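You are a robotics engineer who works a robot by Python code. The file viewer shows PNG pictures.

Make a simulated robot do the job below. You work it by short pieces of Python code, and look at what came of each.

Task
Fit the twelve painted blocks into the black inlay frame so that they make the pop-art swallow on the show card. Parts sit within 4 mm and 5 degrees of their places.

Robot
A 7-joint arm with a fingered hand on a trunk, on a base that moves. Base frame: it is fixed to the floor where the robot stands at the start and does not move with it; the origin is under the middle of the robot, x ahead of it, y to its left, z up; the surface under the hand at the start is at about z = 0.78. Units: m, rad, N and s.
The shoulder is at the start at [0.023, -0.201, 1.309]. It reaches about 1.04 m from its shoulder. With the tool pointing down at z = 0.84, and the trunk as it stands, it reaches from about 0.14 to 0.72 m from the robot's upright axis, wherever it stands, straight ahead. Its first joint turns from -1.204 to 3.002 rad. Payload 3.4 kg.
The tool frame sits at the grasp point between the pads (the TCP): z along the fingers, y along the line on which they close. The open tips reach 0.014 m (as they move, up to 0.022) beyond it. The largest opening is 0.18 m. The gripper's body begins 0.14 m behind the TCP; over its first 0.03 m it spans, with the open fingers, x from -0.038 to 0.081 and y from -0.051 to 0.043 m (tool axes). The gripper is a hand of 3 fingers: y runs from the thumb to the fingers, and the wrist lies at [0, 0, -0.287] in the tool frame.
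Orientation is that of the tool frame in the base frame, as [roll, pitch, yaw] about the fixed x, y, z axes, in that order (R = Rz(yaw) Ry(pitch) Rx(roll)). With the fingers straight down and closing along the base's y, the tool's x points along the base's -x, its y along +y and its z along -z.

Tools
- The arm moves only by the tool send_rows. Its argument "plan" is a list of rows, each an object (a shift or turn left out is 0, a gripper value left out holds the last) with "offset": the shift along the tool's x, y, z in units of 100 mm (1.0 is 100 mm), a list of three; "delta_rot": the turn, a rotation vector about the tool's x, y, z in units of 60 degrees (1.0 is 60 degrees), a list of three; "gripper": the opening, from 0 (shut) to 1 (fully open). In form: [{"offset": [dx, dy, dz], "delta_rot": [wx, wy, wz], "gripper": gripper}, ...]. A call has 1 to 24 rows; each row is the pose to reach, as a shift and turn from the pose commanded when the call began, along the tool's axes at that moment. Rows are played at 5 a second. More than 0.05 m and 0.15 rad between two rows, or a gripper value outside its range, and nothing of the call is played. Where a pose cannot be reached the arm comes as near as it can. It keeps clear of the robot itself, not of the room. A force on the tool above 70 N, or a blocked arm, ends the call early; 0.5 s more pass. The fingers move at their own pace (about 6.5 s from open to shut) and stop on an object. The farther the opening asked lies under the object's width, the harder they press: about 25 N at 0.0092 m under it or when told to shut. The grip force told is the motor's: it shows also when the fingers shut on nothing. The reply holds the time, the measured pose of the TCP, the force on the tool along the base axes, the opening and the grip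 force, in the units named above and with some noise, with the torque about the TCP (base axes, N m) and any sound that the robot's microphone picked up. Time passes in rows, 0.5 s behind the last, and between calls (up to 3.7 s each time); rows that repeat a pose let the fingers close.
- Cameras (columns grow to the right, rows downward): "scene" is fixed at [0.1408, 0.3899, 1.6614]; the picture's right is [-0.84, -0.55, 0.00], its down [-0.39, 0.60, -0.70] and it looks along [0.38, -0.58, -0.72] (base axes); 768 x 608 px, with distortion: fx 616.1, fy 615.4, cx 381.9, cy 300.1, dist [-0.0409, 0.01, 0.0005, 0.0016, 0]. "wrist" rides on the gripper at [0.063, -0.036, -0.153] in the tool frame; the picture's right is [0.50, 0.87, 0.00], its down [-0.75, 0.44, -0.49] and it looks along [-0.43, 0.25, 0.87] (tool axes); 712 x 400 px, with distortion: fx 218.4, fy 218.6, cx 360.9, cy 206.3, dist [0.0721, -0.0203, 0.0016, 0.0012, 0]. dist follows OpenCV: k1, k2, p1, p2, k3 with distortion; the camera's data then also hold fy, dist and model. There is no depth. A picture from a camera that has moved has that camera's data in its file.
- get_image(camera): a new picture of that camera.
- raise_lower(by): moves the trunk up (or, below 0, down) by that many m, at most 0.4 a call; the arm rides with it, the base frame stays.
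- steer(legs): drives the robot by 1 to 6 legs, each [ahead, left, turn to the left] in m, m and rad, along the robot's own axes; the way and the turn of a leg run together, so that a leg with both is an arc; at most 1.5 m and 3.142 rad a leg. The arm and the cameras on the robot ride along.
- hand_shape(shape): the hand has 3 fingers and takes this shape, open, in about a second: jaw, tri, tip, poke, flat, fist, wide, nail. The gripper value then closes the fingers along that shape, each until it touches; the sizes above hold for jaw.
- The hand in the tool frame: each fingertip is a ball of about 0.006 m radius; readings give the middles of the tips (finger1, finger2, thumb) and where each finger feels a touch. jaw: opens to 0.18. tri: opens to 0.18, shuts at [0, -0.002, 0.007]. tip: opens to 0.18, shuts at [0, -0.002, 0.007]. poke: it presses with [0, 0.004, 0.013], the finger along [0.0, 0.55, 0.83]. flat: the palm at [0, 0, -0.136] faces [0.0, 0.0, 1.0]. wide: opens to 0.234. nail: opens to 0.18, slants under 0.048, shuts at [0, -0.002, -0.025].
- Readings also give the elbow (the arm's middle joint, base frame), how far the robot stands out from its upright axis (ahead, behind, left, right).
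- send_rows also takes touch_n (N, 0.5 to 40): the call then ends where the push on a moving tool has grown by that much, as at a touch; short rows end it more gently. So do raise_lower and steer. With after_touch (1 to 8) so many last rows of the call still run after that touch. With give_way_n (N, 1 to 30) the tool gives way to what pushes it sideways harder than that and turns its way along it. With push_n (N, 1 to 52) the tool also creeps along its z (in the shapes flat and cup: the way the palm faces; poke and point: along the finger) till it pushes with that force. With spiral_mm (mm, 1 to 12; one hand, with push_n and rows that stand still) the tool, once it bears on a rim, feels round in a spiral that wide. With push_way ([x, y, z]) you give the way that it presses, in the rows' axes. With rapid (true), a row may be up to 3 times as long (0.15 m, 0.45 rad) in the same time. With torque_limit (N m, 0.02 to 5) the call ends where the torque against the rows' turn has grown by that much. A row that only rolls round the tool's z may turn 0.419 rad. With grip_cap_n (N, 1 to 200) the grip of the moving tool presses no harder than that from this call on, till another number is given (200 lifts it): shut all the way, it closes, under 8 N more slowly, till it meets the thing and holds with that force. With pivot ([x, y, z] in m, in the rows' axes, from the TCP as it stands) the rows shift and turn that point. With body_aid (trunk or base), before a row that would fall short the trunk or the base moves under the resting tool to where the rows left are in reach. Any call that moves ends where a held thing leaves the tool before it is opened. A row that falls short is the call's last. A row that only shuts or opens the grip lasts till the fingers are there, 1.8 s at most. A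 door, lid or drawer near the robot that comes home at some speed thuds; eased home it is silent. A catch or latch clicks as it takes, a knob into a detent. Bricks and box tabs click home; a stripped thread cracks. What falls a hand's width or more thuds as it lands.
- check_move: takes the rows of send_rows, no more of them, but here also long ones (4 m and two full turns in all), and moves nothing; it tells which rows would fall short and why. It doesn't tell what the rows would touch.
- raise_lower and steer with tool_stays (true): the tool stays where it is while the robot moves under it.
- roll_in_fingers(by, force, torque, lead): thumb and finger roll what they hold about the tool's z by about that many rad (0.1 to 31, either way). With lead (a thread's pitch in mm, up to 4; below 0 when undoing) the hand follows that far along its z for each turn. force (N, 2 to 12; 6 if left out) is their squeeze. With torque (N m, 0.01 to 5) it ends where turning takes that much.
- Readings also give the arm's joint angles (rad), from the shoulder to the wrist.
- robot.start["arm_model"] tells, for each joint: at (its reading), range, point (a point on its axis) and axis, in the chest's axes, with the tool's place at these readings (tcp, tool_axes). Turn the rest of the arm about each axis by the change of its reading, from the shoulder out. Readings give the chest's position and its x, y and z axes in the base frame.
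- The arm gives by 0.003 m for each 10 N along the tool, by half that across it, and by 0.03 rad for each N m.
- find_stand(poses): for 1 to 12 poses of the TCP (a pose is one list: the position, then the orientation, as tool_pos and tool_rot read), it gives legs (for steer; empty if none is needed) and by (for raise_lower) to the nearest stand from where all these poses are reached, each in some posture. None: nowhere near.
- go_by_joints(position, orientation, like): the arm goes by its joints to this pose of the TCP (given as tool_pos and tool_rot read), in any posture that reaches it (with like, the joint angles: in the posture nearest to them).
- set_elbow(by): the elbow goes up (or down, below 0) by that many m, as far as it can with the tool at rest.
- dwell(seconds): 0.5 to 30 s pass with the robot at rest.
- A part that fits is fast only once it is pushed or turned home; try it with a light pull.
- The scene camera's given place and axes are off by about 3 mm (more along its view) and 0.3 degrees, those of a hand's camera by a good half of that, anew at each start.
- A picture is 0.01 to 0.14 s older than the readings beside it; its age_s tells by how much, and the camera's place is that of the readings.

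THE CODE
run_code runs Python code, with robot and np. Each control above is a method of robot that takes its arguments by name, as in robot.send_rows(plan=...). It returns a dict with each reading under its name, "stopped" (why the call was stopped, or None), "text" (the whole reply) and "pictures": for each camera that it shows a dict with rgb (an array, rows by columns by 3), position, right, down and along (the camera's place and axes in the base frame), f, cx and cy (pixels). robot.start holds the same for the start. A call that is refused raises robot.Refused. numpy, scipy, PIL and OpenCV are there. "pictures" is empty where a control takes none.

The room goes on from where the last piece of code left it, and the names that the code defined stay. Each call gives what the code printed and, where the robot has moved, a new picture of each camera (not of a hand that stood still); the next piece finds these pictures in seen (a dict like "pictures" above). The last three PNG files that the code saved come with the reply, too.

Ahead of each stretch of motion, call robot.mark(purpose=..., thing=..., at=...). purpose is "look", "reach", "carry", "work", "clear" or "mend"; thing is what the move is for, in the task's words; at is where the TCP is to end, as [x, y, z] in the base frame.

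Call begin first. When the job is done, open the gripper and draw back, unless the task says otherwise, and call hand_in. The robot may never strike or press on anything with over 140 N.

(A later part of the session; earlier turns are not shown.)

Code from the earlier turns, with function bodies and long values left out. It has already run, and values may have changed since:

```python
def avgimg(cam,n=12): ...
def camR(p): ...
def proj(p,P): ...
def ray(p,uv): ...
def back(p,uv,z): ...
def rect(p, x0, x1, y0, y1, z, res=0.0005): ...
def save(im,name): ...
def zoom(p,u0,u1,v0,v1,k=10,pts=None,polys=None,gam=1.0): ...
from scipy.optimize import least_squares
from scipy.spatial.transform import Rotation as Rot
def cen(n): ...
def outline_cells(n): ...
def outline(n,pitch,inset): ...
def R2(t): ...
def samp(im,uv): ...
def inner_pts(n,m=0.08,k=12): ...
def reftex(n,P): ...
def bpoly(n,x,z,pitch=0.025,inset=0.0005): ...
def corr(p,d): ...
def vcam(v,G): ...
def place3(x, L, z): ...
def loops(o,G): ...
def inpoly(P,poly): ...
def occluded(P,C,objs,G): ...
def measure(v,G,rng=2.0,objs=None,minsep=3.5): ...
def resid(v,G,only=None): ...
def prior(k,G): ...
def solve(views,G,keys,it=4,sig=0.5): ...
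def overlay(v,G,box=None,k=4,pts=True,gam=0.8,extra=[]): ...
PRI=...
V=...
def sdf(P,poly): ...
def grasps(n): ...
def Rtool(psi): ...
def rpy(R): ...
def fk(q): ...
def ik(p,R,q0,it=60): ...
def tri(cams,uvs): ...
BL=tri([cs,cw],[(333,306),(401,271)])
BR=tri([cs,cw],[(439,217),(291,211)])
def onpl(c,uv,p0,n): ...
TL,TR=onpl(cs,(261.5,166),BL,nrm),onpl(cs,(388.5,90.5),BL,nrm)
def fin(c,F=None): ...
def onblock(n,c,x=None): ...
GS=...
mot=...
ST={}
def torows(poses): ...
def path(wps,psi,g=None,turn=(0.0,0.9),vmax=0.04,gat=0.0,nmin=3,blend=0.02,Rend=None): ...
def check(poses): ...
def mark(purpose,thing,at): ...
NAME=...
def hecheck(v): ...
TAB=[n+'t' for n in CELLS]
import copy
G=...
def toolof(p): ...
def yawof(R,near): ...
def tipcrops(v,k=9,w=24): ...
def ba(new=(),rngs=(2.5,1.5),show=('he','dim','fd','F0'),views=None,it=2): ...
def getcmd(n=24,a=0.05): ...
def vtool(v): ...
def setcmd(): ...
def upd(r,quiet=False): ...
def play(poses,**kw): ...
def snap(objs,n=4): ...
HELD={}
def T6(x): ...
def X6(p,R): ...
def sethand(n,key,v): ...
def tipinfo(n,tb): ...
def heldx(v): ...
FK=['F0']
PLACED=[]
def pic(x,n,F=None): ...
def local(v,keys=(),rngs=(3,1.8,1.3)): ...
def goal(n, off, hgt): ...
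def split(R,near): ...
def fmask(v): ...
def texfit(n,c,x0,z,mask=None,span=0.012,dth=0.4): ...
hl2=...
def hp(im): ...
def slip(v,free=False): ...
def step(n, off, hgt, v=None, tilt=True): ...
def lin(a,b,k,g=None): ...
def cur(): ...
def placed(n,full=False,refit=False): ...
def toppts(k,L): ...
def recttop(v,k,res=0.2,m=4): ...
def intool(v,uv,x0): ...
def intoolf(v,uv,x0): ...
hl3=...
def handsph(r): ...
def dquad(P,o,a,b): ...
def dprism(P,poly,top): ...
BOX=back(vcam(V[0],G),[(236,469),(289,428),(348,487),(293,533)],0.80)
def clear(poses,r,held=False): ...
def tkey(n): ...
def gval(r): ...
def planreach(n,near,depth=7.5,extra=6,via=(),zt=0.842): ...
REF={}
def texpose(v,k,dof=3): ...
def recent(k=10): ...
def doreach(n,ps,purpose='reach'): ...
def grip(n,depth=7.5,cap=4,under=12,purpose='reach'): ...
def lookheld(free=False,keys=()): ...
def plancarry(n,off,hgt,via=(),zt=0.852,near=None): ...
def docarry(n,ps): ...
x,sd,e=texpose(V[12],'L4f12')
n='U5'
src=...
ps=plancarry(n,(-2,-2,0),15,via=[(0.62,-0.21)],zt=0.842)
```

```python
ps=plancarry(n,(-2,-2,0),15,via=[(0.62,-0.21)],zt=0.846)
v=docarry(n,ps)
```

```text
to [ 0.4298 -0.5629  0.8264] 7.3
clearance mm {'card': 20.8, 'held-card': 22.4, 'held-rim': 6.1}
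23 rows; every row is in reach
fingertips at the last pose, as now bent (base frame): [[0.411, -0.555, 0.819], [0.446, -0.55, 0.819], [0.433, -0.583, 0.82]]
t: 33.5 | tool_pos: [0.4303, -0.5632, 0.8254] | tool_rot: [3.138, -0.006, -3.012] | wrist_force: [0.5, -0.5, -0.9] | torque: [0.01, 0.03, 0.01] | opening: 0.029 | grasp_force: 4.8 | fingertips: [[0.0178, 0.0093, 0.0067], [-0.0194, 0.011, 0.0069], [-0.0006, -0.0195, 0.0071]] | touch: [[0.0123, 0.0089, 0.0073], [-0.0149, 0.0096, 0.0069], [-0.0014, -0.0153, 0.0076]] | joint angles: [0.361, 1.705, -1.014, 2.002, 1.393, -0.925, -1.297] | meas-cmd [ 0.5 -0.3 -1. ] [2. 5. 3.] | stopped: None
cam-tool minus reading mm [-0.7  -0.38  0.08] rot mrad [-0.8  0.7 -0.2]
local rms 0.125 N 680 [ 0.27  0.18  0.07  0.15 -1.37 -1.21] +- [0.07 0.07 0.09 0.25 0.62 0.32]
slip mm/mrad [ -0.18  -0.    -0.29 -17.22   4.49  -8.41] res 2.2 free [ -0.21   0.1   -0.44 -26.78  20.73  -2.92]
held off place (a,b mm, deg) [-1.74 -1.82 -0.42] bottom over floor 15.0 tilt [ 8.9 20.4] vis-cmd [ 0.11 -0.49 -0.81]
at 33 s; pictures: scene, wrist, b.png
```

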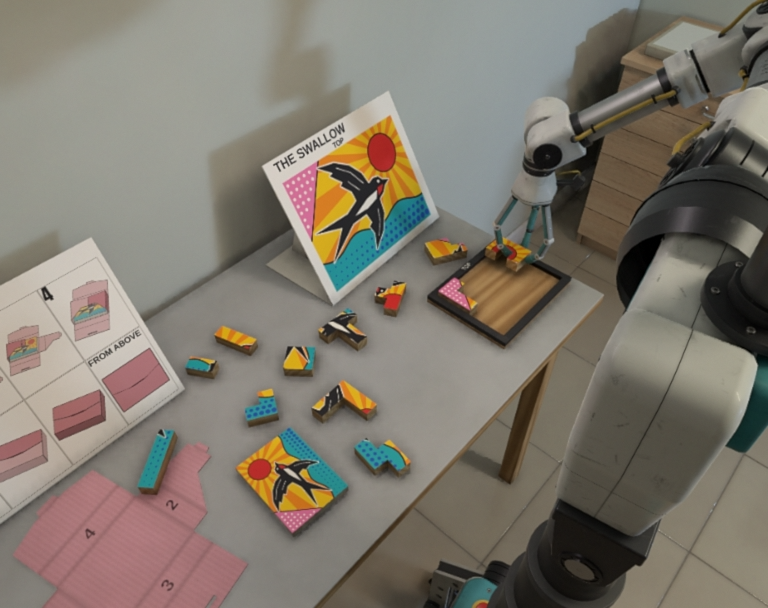

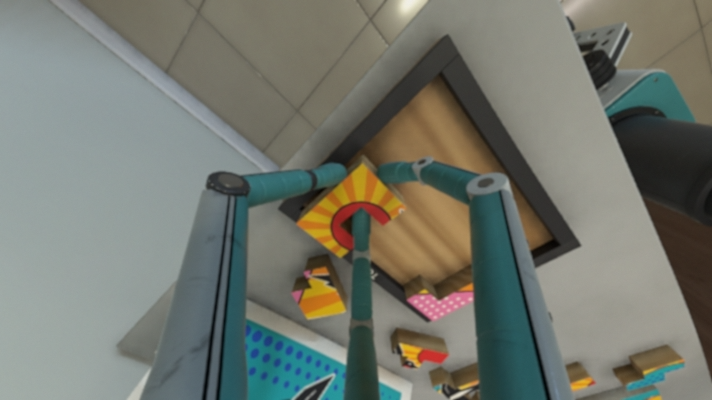

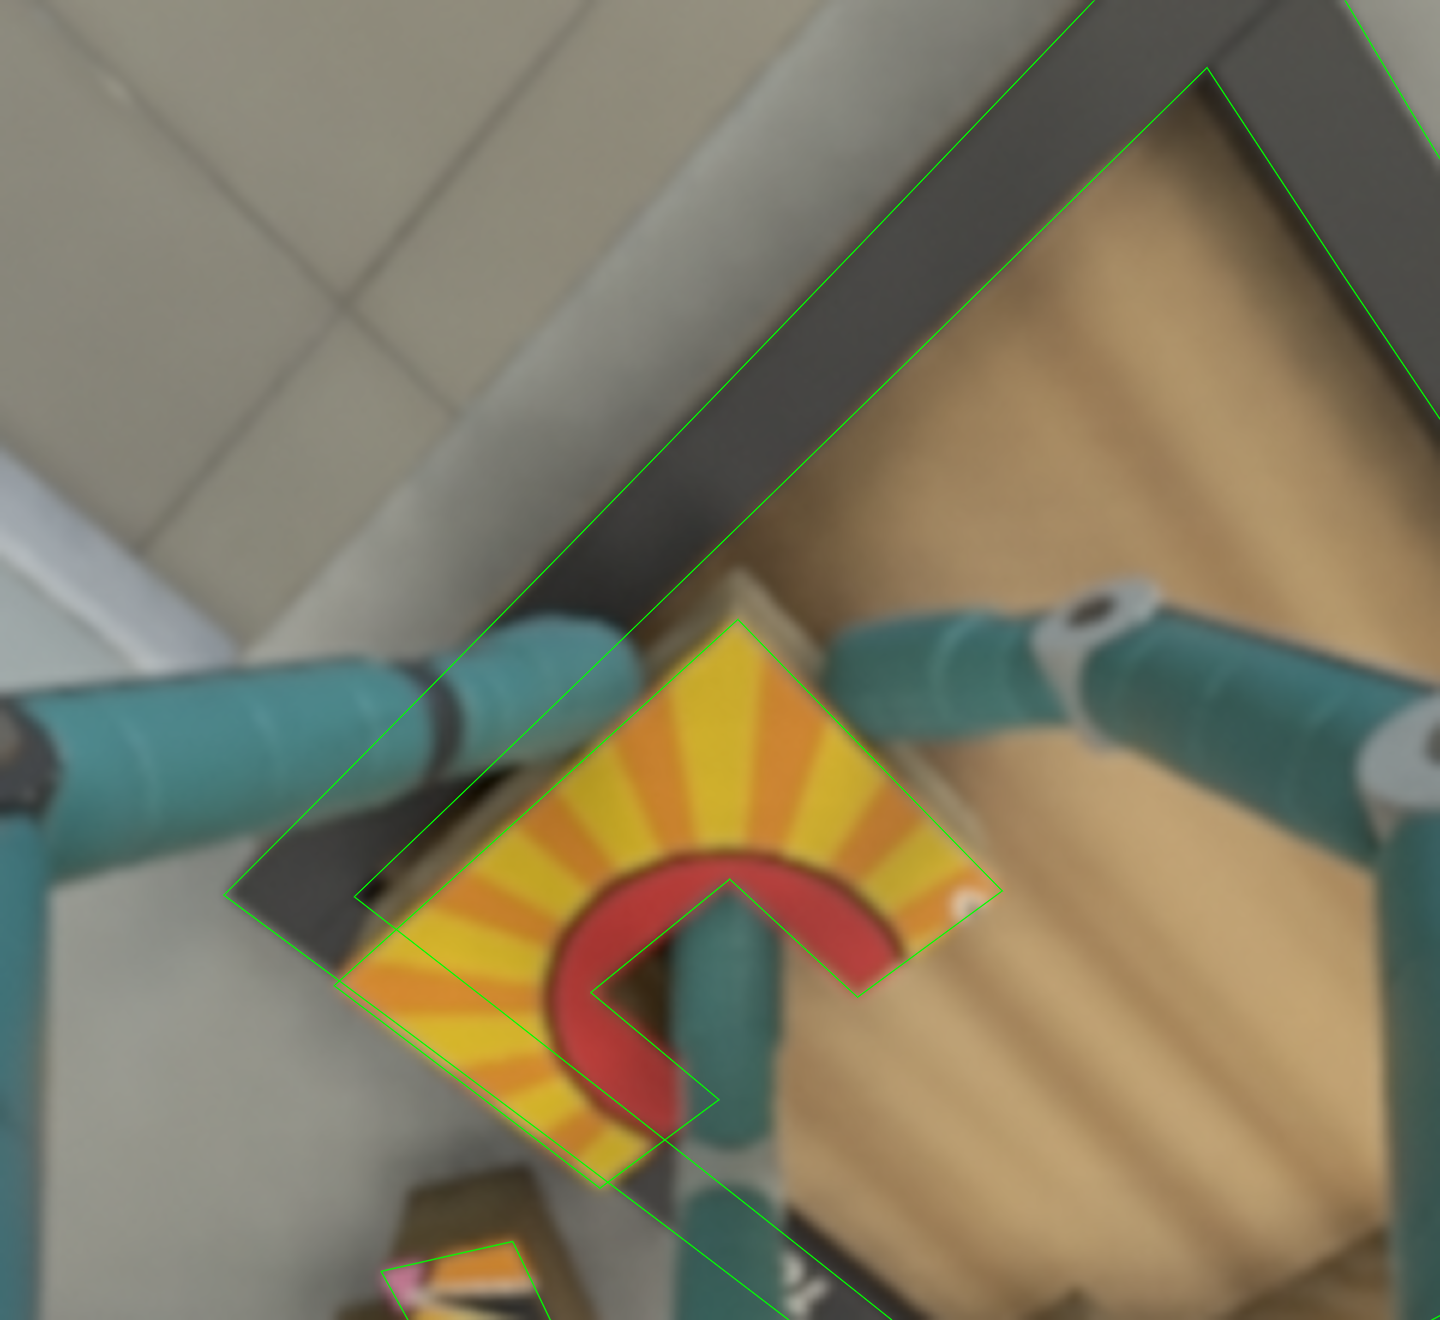

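```python
exec(hl2.replace("[1,1,.15,4,4,30]","[1,1,.4,12,12,30]"))
def reslip(free=False):
    v=V[-1]; HELD['p'],HELD['R']=HELD['p0'].copy(),HELD['R0'].copy(); d,e=slip(v,free)
    HELD['p']=HELD['p']+HELD['R']@d[:3]; HELD['R']=HELD['R']@Rot.from_rotvec(d[3:]).as_matrix(); G[HELD['k']]=heldx(v); print(d*1000,pic(heldx(v),HELD['n']))
def placed(n,full=False,refit=()):
    F=G[FK[0]]; new=[]
    for i,o in enumerate(PLACED):
        if o[:2] in refit: k2=o[:3]+'%d'%len(V); G[k2]=G[o].copy(); PRI[k2]=(G[o].copy(),np.array([3e-4,3e-4,6e-3])); PLACED[i]=k2; new.append(k2)
    if n: k=n+'f%d'%len(V); G[k]=np.r_[fin(cen(n)*26,F),F[2]]; new.append(k); PLACED.append(k)
    v=snap(FK+TAB+PLACED); sd=local(v,new)
    for o in PLACED:
        t=texpose(v,o); print(o,'edges' if o in new else 'kept ',pic(G[o],o[:2]).round(2),len(v['M'].get(o,[])),'| paint',None if t is None else (pic(t[0],o[:2]).round(2),(t[1]*[1e3,1e3,57.3]).round(2),round(t[2],1)))
        if o in new and t is not None and t[2]<6: PRI[o]=(t[0],np.hypot(t[1]*1.5,[6e-5,6e-5,1e-3]))
    if full: ba([v],(1.3,),show=('he','dim','fd',FK[0]))
    else: local(v,new,(1.3,))
    print({o:pic(G[o],o[:2]).round(2).tolist() for o in PLACED})
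    if n:
        k6=n+'g%d'%len(V); G[k6]=np.r_[G[k],G['dim'][0]+G['dim'][1]+G['fd'][4],0,0]; t=texpose(v,k6)
        if t: print('seat check 6dof',((t[0]-G[k6])*1000).round(2),'+-',(t[1]*1000).round(2))
    save(overlay(v,G,(240,480,60,280),6),'b.png'); return v
def release(b,extra=5.5):
    r=np.hypot(*np.array(ST['fingertips'])[:,:2].T).mean(); return [(b[0],b[1],None),(b[0],b[1],gval(r+extra/1000))]
reslip()
a=step(n,(-1.3,-1.3,0),5); b=step(n,(0.45,0.45,0),2.6)
mark('carry',NAME[n],b[0]); play(lin(cur(),a,2)+lin(a,b,2)+release(b,7))
v=placed(n,True)
```

```text
[ -0.192    0.0738  -0.3708 -25.6497  16.5506  -3.9255] [-1.7482 -1.7505 -0.1606]
t: 35.7 | tool_pos: [0.4329, -0.5667, 0.8106] | tool_rot: [-3.118, 0.018, -3.014] | wrist_force: [0.3, -0.3, -0.6] | mean force: [-0.09, 0.26, 0.44] | torque: [-0.03, -0.01, -0.02] | opening: 0.0451 | grasp_force: 0.1 | fingertips: [[0.0237, 0.0145, 0.0066], [-0.0243, 0.0141, 0.0069], [0.0007, -0.0293, 0.0071]] | joint angles: [0.342, 1.695, -1.038, 2.002, 1.314, -0.876, -1.246] | meas-cmd [ 1.3 -1.2 -2.9] [ 1.  4. -2.] | stopped: None
cam-tool minus reading mm [0.23 0.36 1.49] rot mrad [ 0.3 -2.1 -1. ]
local rms 0.127 N 843 [-0.98  0.54  0.13  0.41  1.76  0.67] +- [0.05 0.06 0.07 0.29 0.56 0.31]
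L4f12 kept  [-0.64 -0.58 -0.02] 64 | paint (array([-0.53, -0.46, -0.02]), array([0.08, 0.11, 0.27]), np.float64(11.0))
U5f16 edges [-0.3   0.59 -0.22] 121 | paint (array([-0.29,  0.66, -0.17]), array([0.05, 0.05, 0.13]), np.float64(2.3))
rms 0.133 N 13966
   he [ 0.33  1.01  1.16  0.05  0.38 -0.44] +- [0.2  0.79 1.37 0.43 0.52 0.71]
   dim [780.28  22.    26.     0.38] +- [1.57 0.03 0.01 0.01]
   fd [104.36  78.37  14.02  18.84   8.04] +- [0.07 0.05 0.04 0.1  0.1 ]
   F0 [  429.15  -474.83 -1724.  ] +- [0.12 0.11 0.71]
   v16 [-0.85  0.4  -0.02  0.5   1.65  0.55] +- [0.21 0.21 0.19 0.5  0.71 0.54]
{'L4f12': [-0.52, -0.57, -0.12], 'U5f16': [-0.25, 0.59, -0.21]}
seat check 6dof [-0.15 -0.13  0.91  0.43 -1.12  0.28] +- [0.19 0.12 3.13 0.38 7.55 5.27]
at 36 s; pictures: scene, wrist, b.png
```

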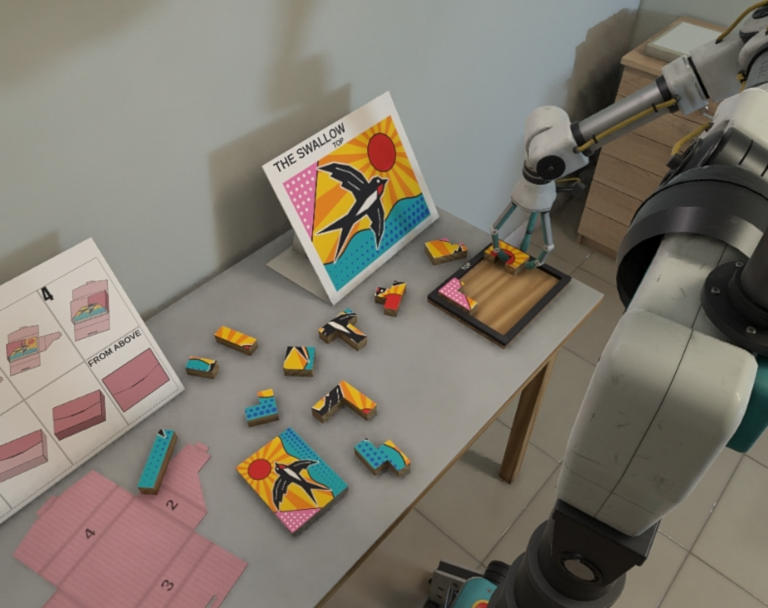

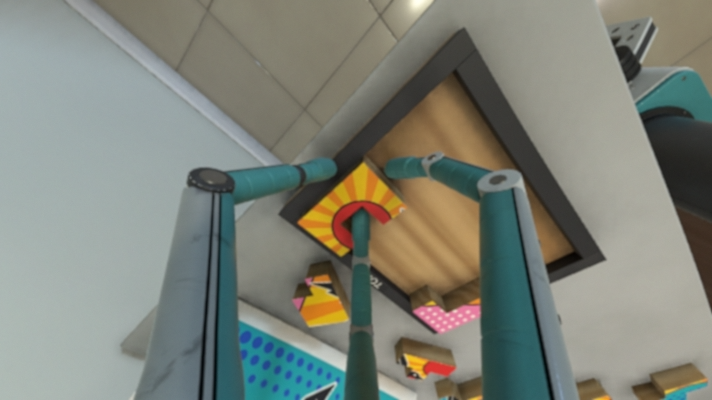

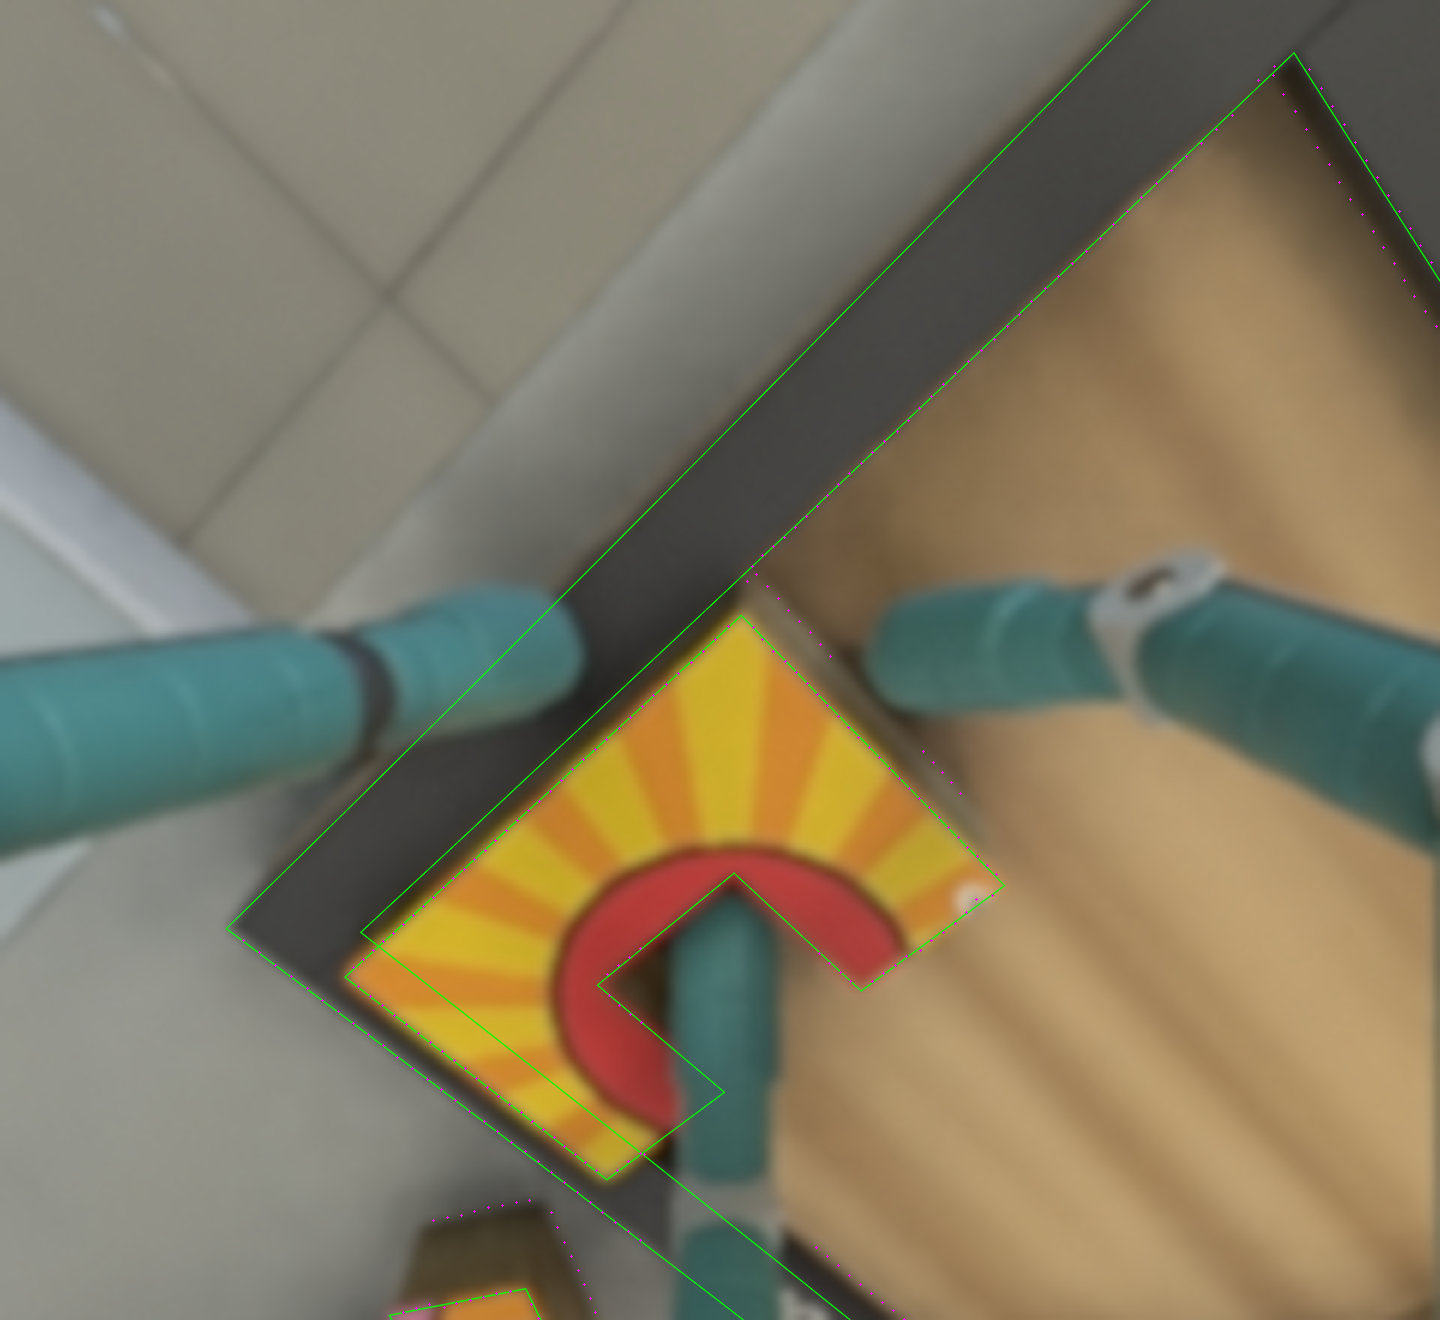

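```python
def tipspic(v=None):
    v=v or V[-1]; t,Rt=vtool(v); P=t+v['tips']@Rt.T; F=G[FK[0]]
    return np.c_[(P[:,:2]-F[:2])@R2(F[2]),P[:,2]-G['dim'][0]-G['fd'][4]]*1000
def wvec(a,b,z=0): return np.r_[R2(G[FK[0]][2])@[a,b],z]/1000
tp=tipspic(); print(tp.round(1))
da=78.4+0.75-6-tp[1,0]; print(da)
p0,R0=cur(); mark('work',NAME[n],p0+wvec(da,0,1.2))
play([(p0+wvec(da*0.45,0,1.2),R0,None),(p0+wvec(da*0.8,0,1.2),R0,None),(p0+wvec(da,0,1.2),R0,None)])
v=placed(None,refit=('U5',)); print(tipspic().round(1))
```

```text
[[ 82.3  -9.6  16.4]
 [ 69.4  36.6  17. ]
 [118.   24.6  17.3]]
3.7431107550741984
t: 36.5 | tool_pos: [0.4311, -0.5683, 0.8137] | tool_rot: [-3.118, 0.018, -3.014] | wrist_force: [-0.7, -0.9, 0.1] | torque: [0.01, 0.05, 0.01] | opening: 0.0445 | grasp_force: 0.1 | fingertips: [[0.0237, 0.0145, 0.0066], [-0.0243, 0.0141, 0.0069], [0.0, -0.0286, 0.007]] | joint angles: [0.342, 1.7, -1.038, 1.998, 1.323, -0.873, -1.257] | meas-cmd [ 0.1  0.9 -1. ] [ 1.  4. -2.] | stopped: None
cam-tool minus reading mm [ 0.3  -1.54 -0.44] rot mrad [ 0.8 -1.4 -0.7]
local rms 0.120 N 846 [0.09 1.05 0.12 0.09 0.71 0.57] +- [0.05 0.06 0.08 0.28 0.56 0.31]
L4f12 kept  [-0.52 -0.57 -0.12] 66 | paint (array([-0.61, -0.4 ,  0.09]), array([0.08, 0.12, 0.27]), np.float64(11.2))
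U5f17 edges [-0.12  0.63 -0.14] 119 | paint (array([-0.1 ,  0.72, -0.16]), array([0.05, 0.05, 0.13]), np.float64(2.2))
local rms 0.123 N 844 [0.11 1.03 0.13 0.08 0.84 0.61] +- [0.05 0.06 0.07 0.28 0.53 0.3 ]
{'L4f12': [-0.52, -0.57, -0.12], 'U5f17': [-0.1, 0.67, -0.14]}
[[ 85.3  -9.9  17.7]
 [ 72.4  36.3  18.3]
 [120.1  24.7  18.7]]
at 36 s; pictures: scene, wrist, b.png
```

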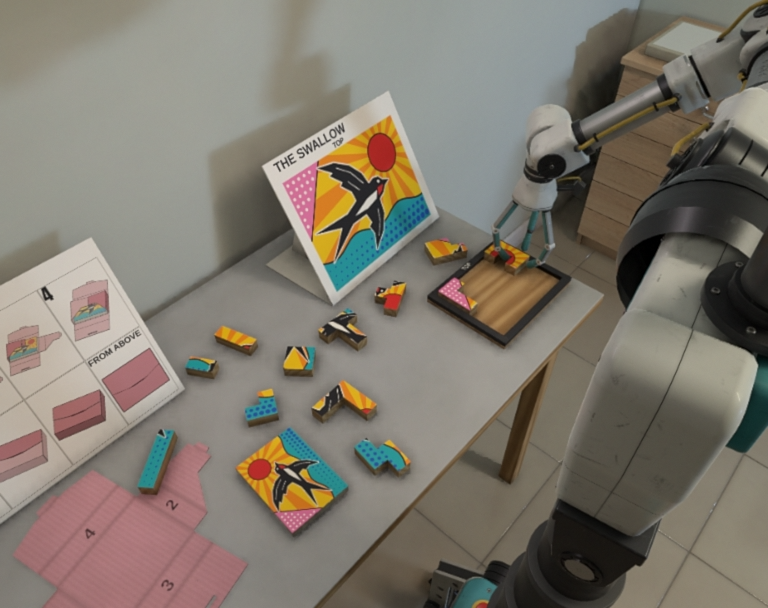

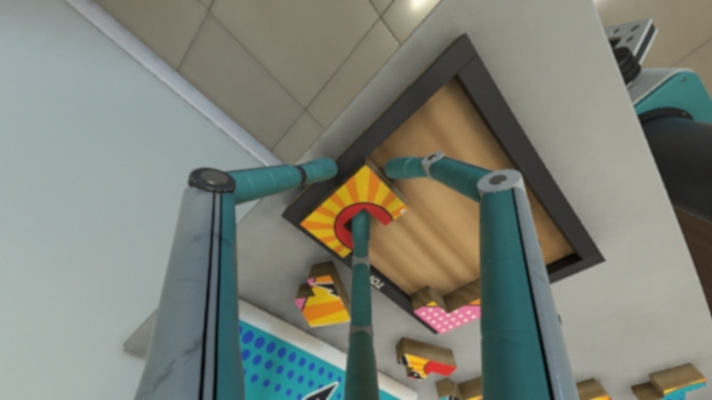

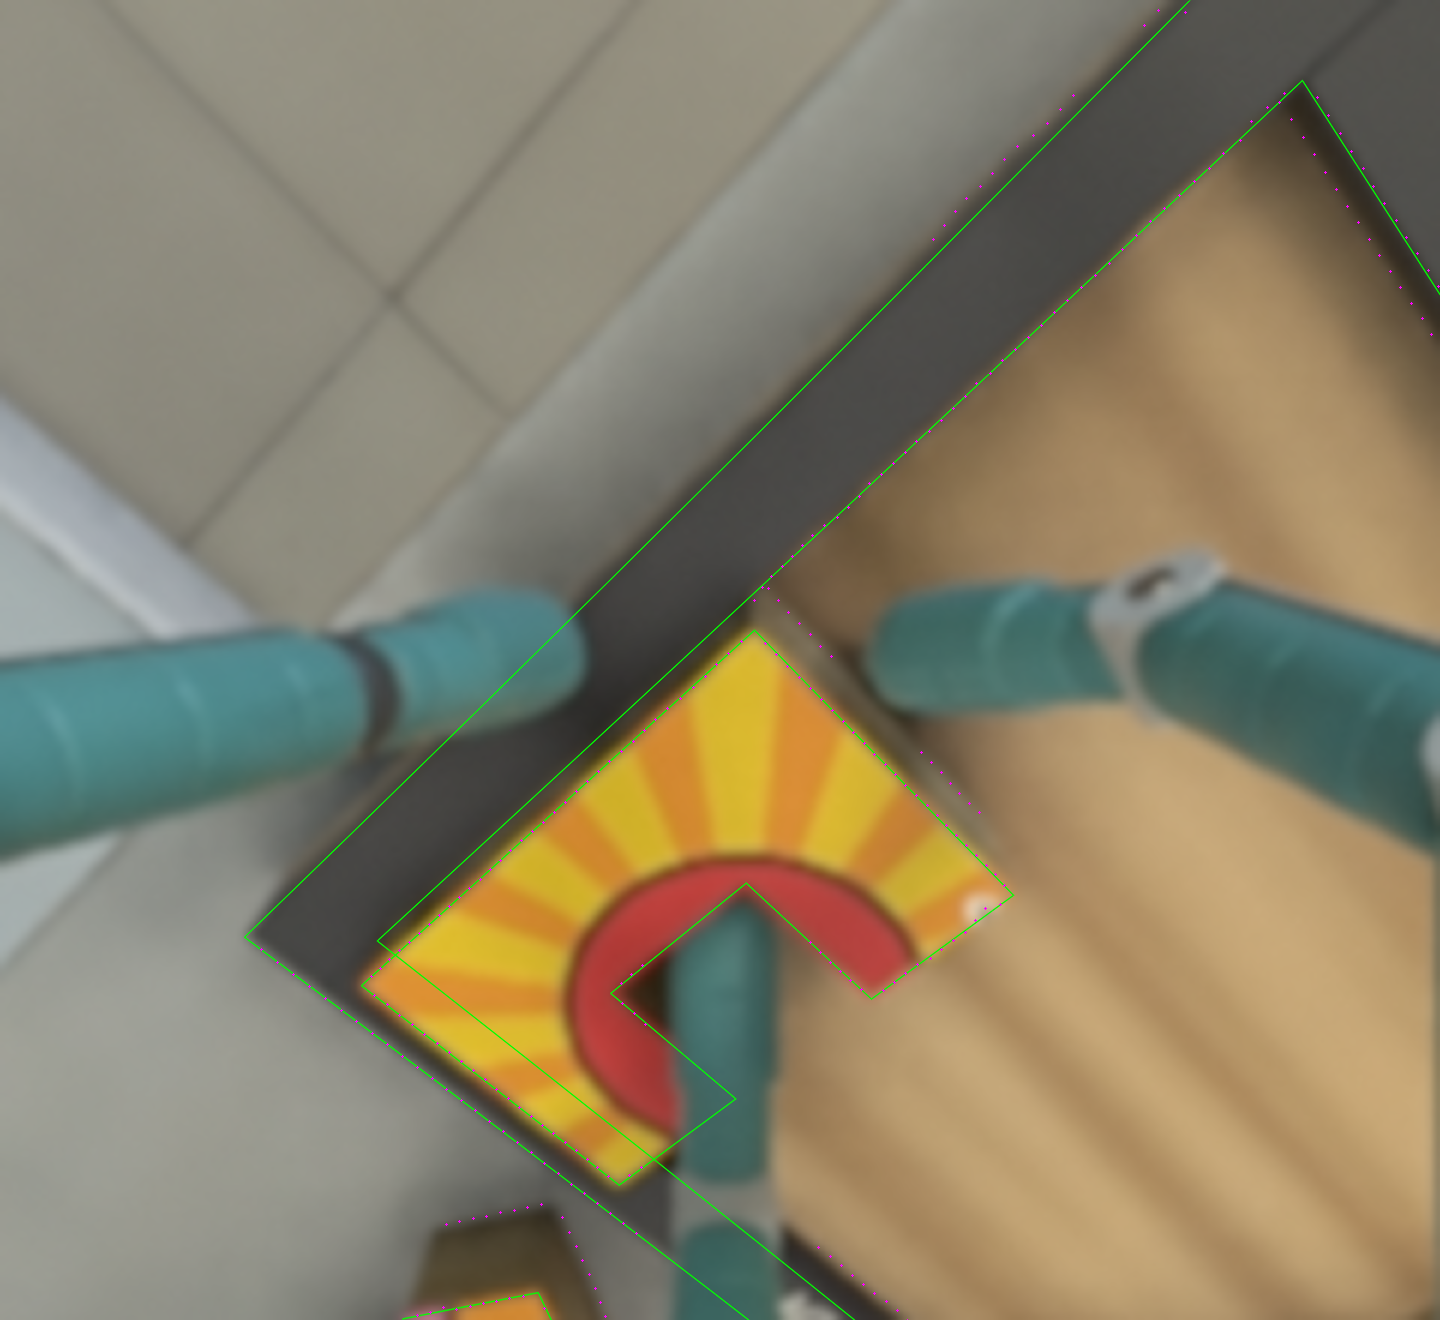

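```python
def withpre(pre,f,*a,**k):
    sv=(ST['p'],ST['R'],ST['psi']); ST['p'],ST['R']=pre[-1][0],pre[-1][1]
    global check; ck=check; check=lambda ps:None
    try: ps=f(*a,**k)
    finally: ST['p'],ST['R'],ST['psi']=sv; check=ck
    check(pre+ps); return pre+ps
def renew(names,shift=(0,0)):
    out=[]
    for i,o in enumerate(PLACED):
        if o[:2] in names: k2=o[:3]+'n%d'%len(V); G[k2]=G[o]+np.r_[wvec(*shift)[:2],0]; PRI[k2]=(G[k2].copy(),np.array([4e-4,4e-4,6e-3])); PLACED[i]=k2; out.append(k2)
    return out
p0,R0=cur(); pre=[(p0+wvec(0.9,0,0),R0,None),(p0+wvec(1.2,0,0),R0,None),(p0+wvec(-1.0,0,0.5),R0,None)]
n='V5'; ps=withpre(pre,planreach,n,-22,extra=6,zt=0.855); renew(['U5'],(0.6,0))
v=doreach(n,ps)
```

```text
target [ 0.5398 -0.0942  0.8028] psi -22.1
clearance mm {'V5t': 4.2, 'U5f17': 0.5, 'rim': 5.2}
24 rows; every row is in reach
fingertips at the last pose, as now bent (base frame): [[0.523, -0.072, 0.795], [0.567, -0.09, 0.795], [0.529, -0.12, 0.795]]
t: 41.7 | tool_pos: [0.5402, -0.0939, 0.8026] | tool_rot: [-3.137, -0.003, 2.759] | wrist_force: [0.6, 0.1, -0.7] | torque: [0.01, -0.01, -0.02] | opening: 0.0451 | grasp_force: 0.1 | fingertips: [[0.0254, 0.0144, 0.0074], [-0.0244, 0.0139, 0.0067], [0.0, -0.0286, 0.007]] | joint angles: [0.702, 0.649, -1.199, 2.089, 0.878, -1.705, 0.072] | meas-cmd [ 0.4  0.3 -0.2] [-3.  5.  3.] | stopped: None
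cam-tool minus reading mm [ 0.12 -1.07 -0.57] rot mrad [-2.6 -0.   0.2]
rms 0.133 N 15439
   he [ 0.27  0.99  1.14  0.23  0.51 -0.82] +- [0.18 0.78 1.36 0.4  0.47 0.63]
   dim [780.3   21.99  26.     0.37] +- [1.57 0.03 0.01 0.01]
   V5t [ 528.91  -79.98 3017.14] +- [0.26 0.21 1.3 ]
   v18 [-0.76  0.3  -0.19  0.46 -0.94 -0.45] +- [0.27 0.23 0.17 0.53 0.75 0.47]
tips in block (picture mm) [[11.1, 42.3, -7.9], [-36.9, 55.5, -7.3], [-2.5, 90.3, -7.3]] dist [10.1 11.3 12.7]
centre err mm [-0.38 -0.51] tilt [-5.3  3.5 -0. ]
at 42 s; pictures: scene, wrist, a.png
```

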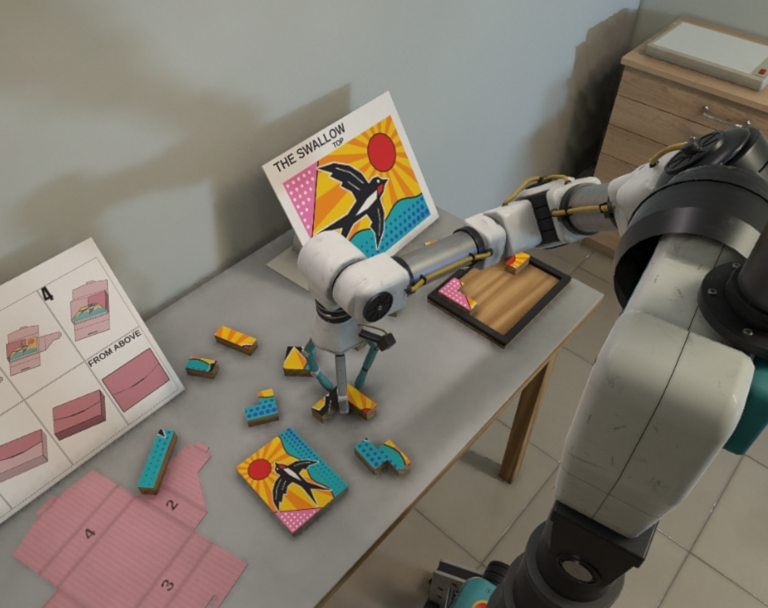

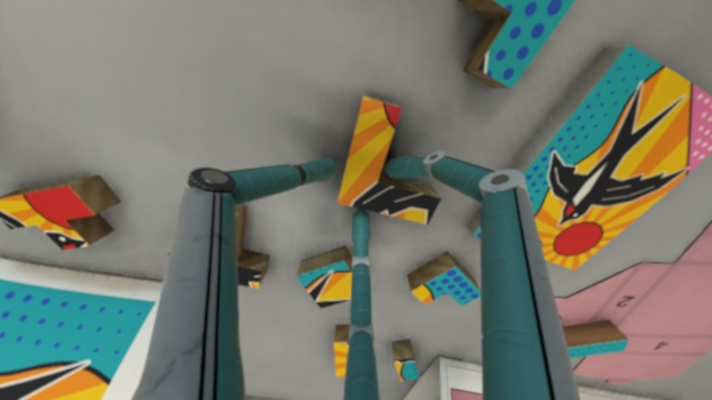

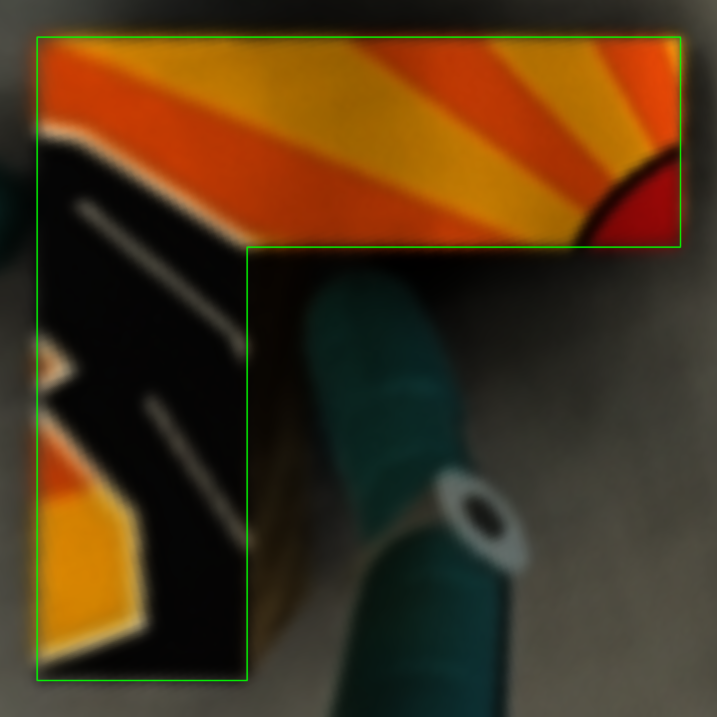

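```python
grip(n,depth=7,cap=3.2)
if ST['grasp_force']>2.5 and len(ST.get('touch',[]))==3:
    ps=plancarry(n,(-2.8,-2,0),14,zt=0.846,near=66)
    mark('carry',NAME[n],goal(n,(0,0,0),3)[0]); r=play(ps)
    if not r['stopped']: v=lookheld(keys=[PLACED[1]]); print({o:pic(G[o],o[:2]).round(2).tolist() for o in PLACED})
```

```text
t: 43.5 | tool_pos: [0.54, -0.0938, 0.8027] | tool_rot: [-3.137, -0.003, 2.759] | wrist_force: [-0.9, 0.3, 0.3] | torque: [0.01, 0.03, -0.01] | opening: 0.0299 | grasp_force: 2.8 | fingertips: [[0.0193, 0.0119, 0.007], [-0.0184, 0.009, 0.0068], [0.0, -0.0195, 0.0075]] | touch: [[0.0162, 0.0083, 0.0067], [-0.0137, 0.0088, 0.007], [0.001, -0.0168, 0.0065]] | joint angles: [0.7, 0.649, -1.199, 2.091, 0.876, -1.705, 0.072] | meas-cmd [-0.2 -0.1 -0.5] [-3.  5.  3.] | stopped: None
cam-tool minus reading mm [ 0.06 -1.05 -0.55] rot mrad [-2.  -0.3  0.6]
local rms 0.183 N 523 [-0.79  0.31 -0.31  0.28 -1.17 -0.53] +- [0.04 0.07 0.07 0.34 0.68 0.23]
moved by grip mm/mrad [-1.45  0.3  38.29] +- [0.03 0.03 0.88] res 3.1
  6dof [ 0.02  0.01 -0.56 -0.03 -2.68 -1.42] +- [0.1  0.07 1.08 0.32 3.48 5.88] res 3.1
tips in block (picture mm) [[4.6, 46.2, -7.5], [-30.7, 60.0, -7.3], [-4.7, 81.9, -7.8]] dist [5.  5.1 4.3]
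to [ 0.4917 -0.4711  0.8251] 64.2
clearance mm {'L4f12': 10.5, 'held-U5fn18': 4.1, 'held-rim': 5.2}
21 rows; every row is in reach
fingertips at the last pose, as now bent (base frame): [[0.474, -0.483, 0.817], [0.492, -0.451, 0.817], [0.51, -0.48, 0.817]]
t: 48.1 | tool_pos: [0.4921, -0.4709, 0.8238] | tool_rot: [-3.137, -0.001, -2.02] | wrist_force: [-0.3, 0.3, -0.5] | torque: [0.02, -0.01, -0.02] | opening: 0.0297 | grasp_force: 2.9 | fingertips: [[0.0193, 0.0119, 0.007], [-0.0182, 0.01, 0.0076], [0.0, -0.0195, 0.0075]] | touch: [[0.0157, 0.0093, 0.0066], [-0.0127, 0.009, 0.0071], [0.0015, -0.0149, 0.007]] | joint angles: [0.62, 1.491, -1.131, 2.063, 1.234, -1.152, -2.063] | meas-cmd [ 0.4  0.2 -1.3] [0. 1. 1.] | stopped: None
cam-tool minus reading mm [ 1.37  0.28 -0.24] rot mrad [ 0.  -3.4  0.4]
local rms 0.161 N 947 [-0.7  -0.05  0.1   1.74 -0.   -2.66] +- [0.05 0.04 0.05 0.46 0.55 0.25]
slip mm/mrad [ 0.12 -0.4  -0.15 12.08 -7.03 11.13] res 2.6 free [ 0.12 -0.4  -0.15 12.18 -7.54 11.12]
held off place (a,b mm, deg) [-3.26 -1.41  0.54] bottom over floor 13.6 tilt [ -6.6 -13.3] vis-cmd [ 1.09  0.4  -1.39]
{'L4f12': [-0.47, -0.53, -0.15], 'U5fn18': [0.95, 0.27, -0.2]}
at 48 s; pictures: scene, wrist, b.png
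```

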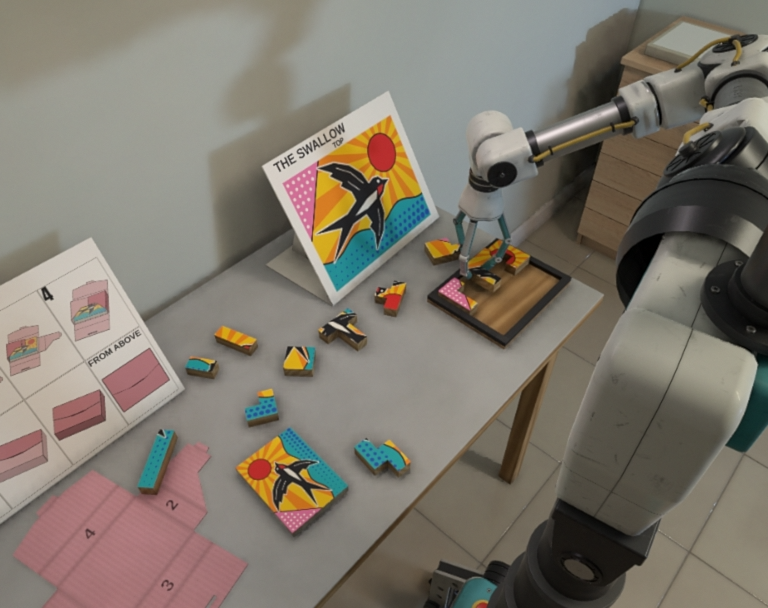

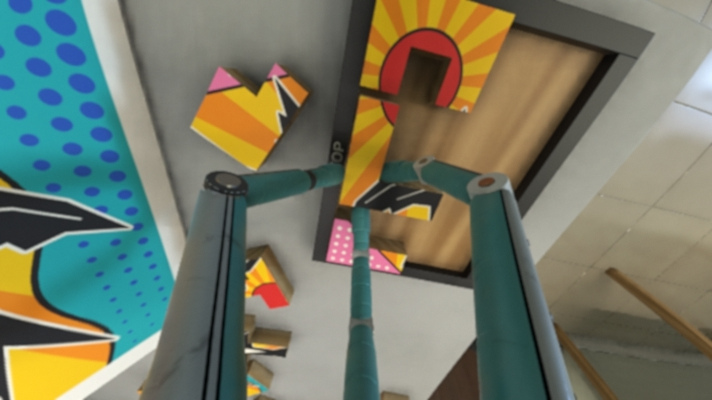

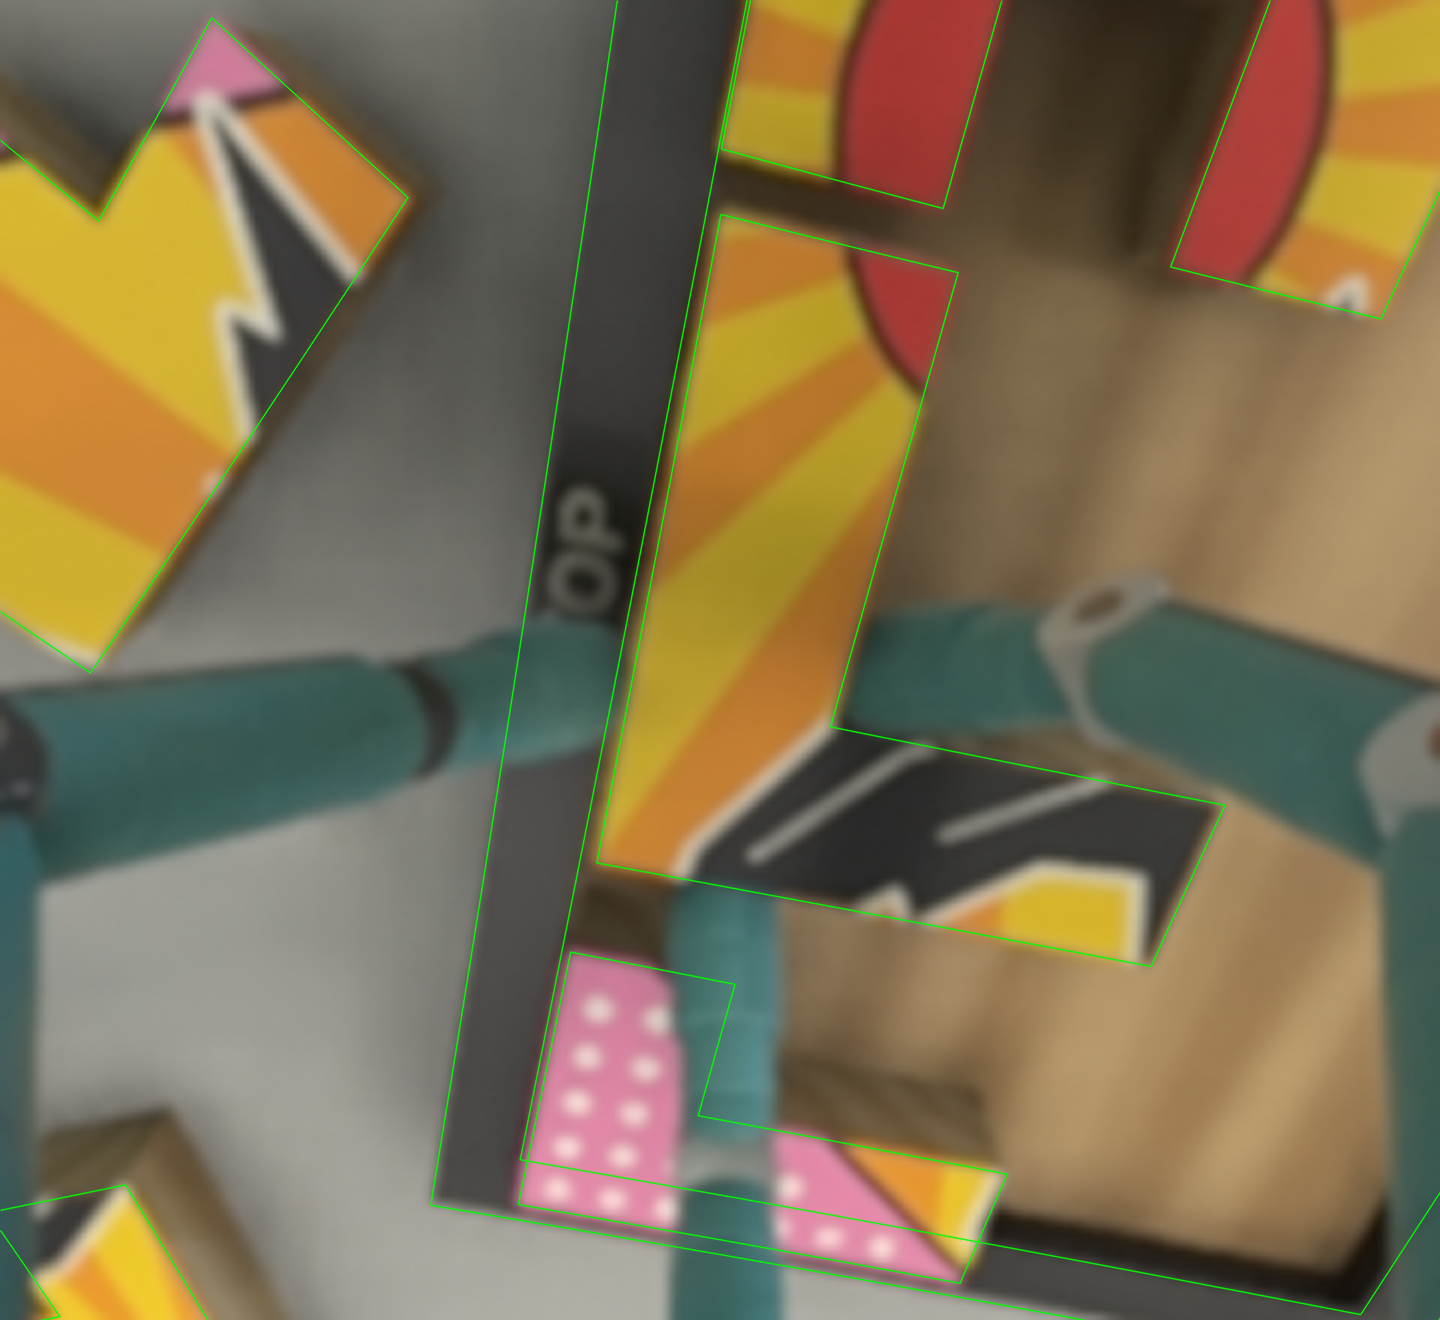

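```python
def framecheck(v,adopt=False):
    G2=copy.deepcopy(G); v2=dict(v); v2['M']=measure(v2,G2,1.5)
    sv=dict(PRI)
    for o in PLACED: PRI.pop(o,None)
    sd,rms,N=solve([v2],G2,['v%d'%v['id'],FK[0]]+[o for o in PLACED if o in v2['M']]); PRI.update(sv)
    print('frame moved',((G2[FK[0]]-G[FK[0]])*1000).round(2),'+-',(sd[FK[0]]*1000).round(2),rms,{o:pic(G2[o],o[:2],G2[FK[0]]).round(2).tolist() for o in PLACED})
    if v.get('occ'):
        d=G2['v%d'%v['id']]; t=v['tcp']+d[:3]; Rt=Rot.from_rotvec(d[3:]).as_matrix()@v['R']; print(' held then',pic(X6(t+Rt@HELD['p'],Rt@HELD['R']),HELD['n'],G2[FK[0]]).round(2))
framecheck(v)
for o in PLACED: t=texpose(v,o); print(o,pic(t[0],o[:2]),t[2])
save(overlay(v,G,None,2),'a.png')
```

```text
frame moved [-0.06 -0.55 -0.91] +- [0.09 0.12 0.95] 0.13231858018876017 {'L4f12': [-0.65, -0.72, -0.04], 'U5fn18': [0.66, 0.39, -0.07]}
 held then [-3.6  -1.45  0.67]
L4f12 [-0.6368 -0.431  -0.0936] 7.980076381369226
U5fn18 [ 0.8519  0.3339 -0.0695] 5.681114243826853
at 48 s; pictures: a.png
```

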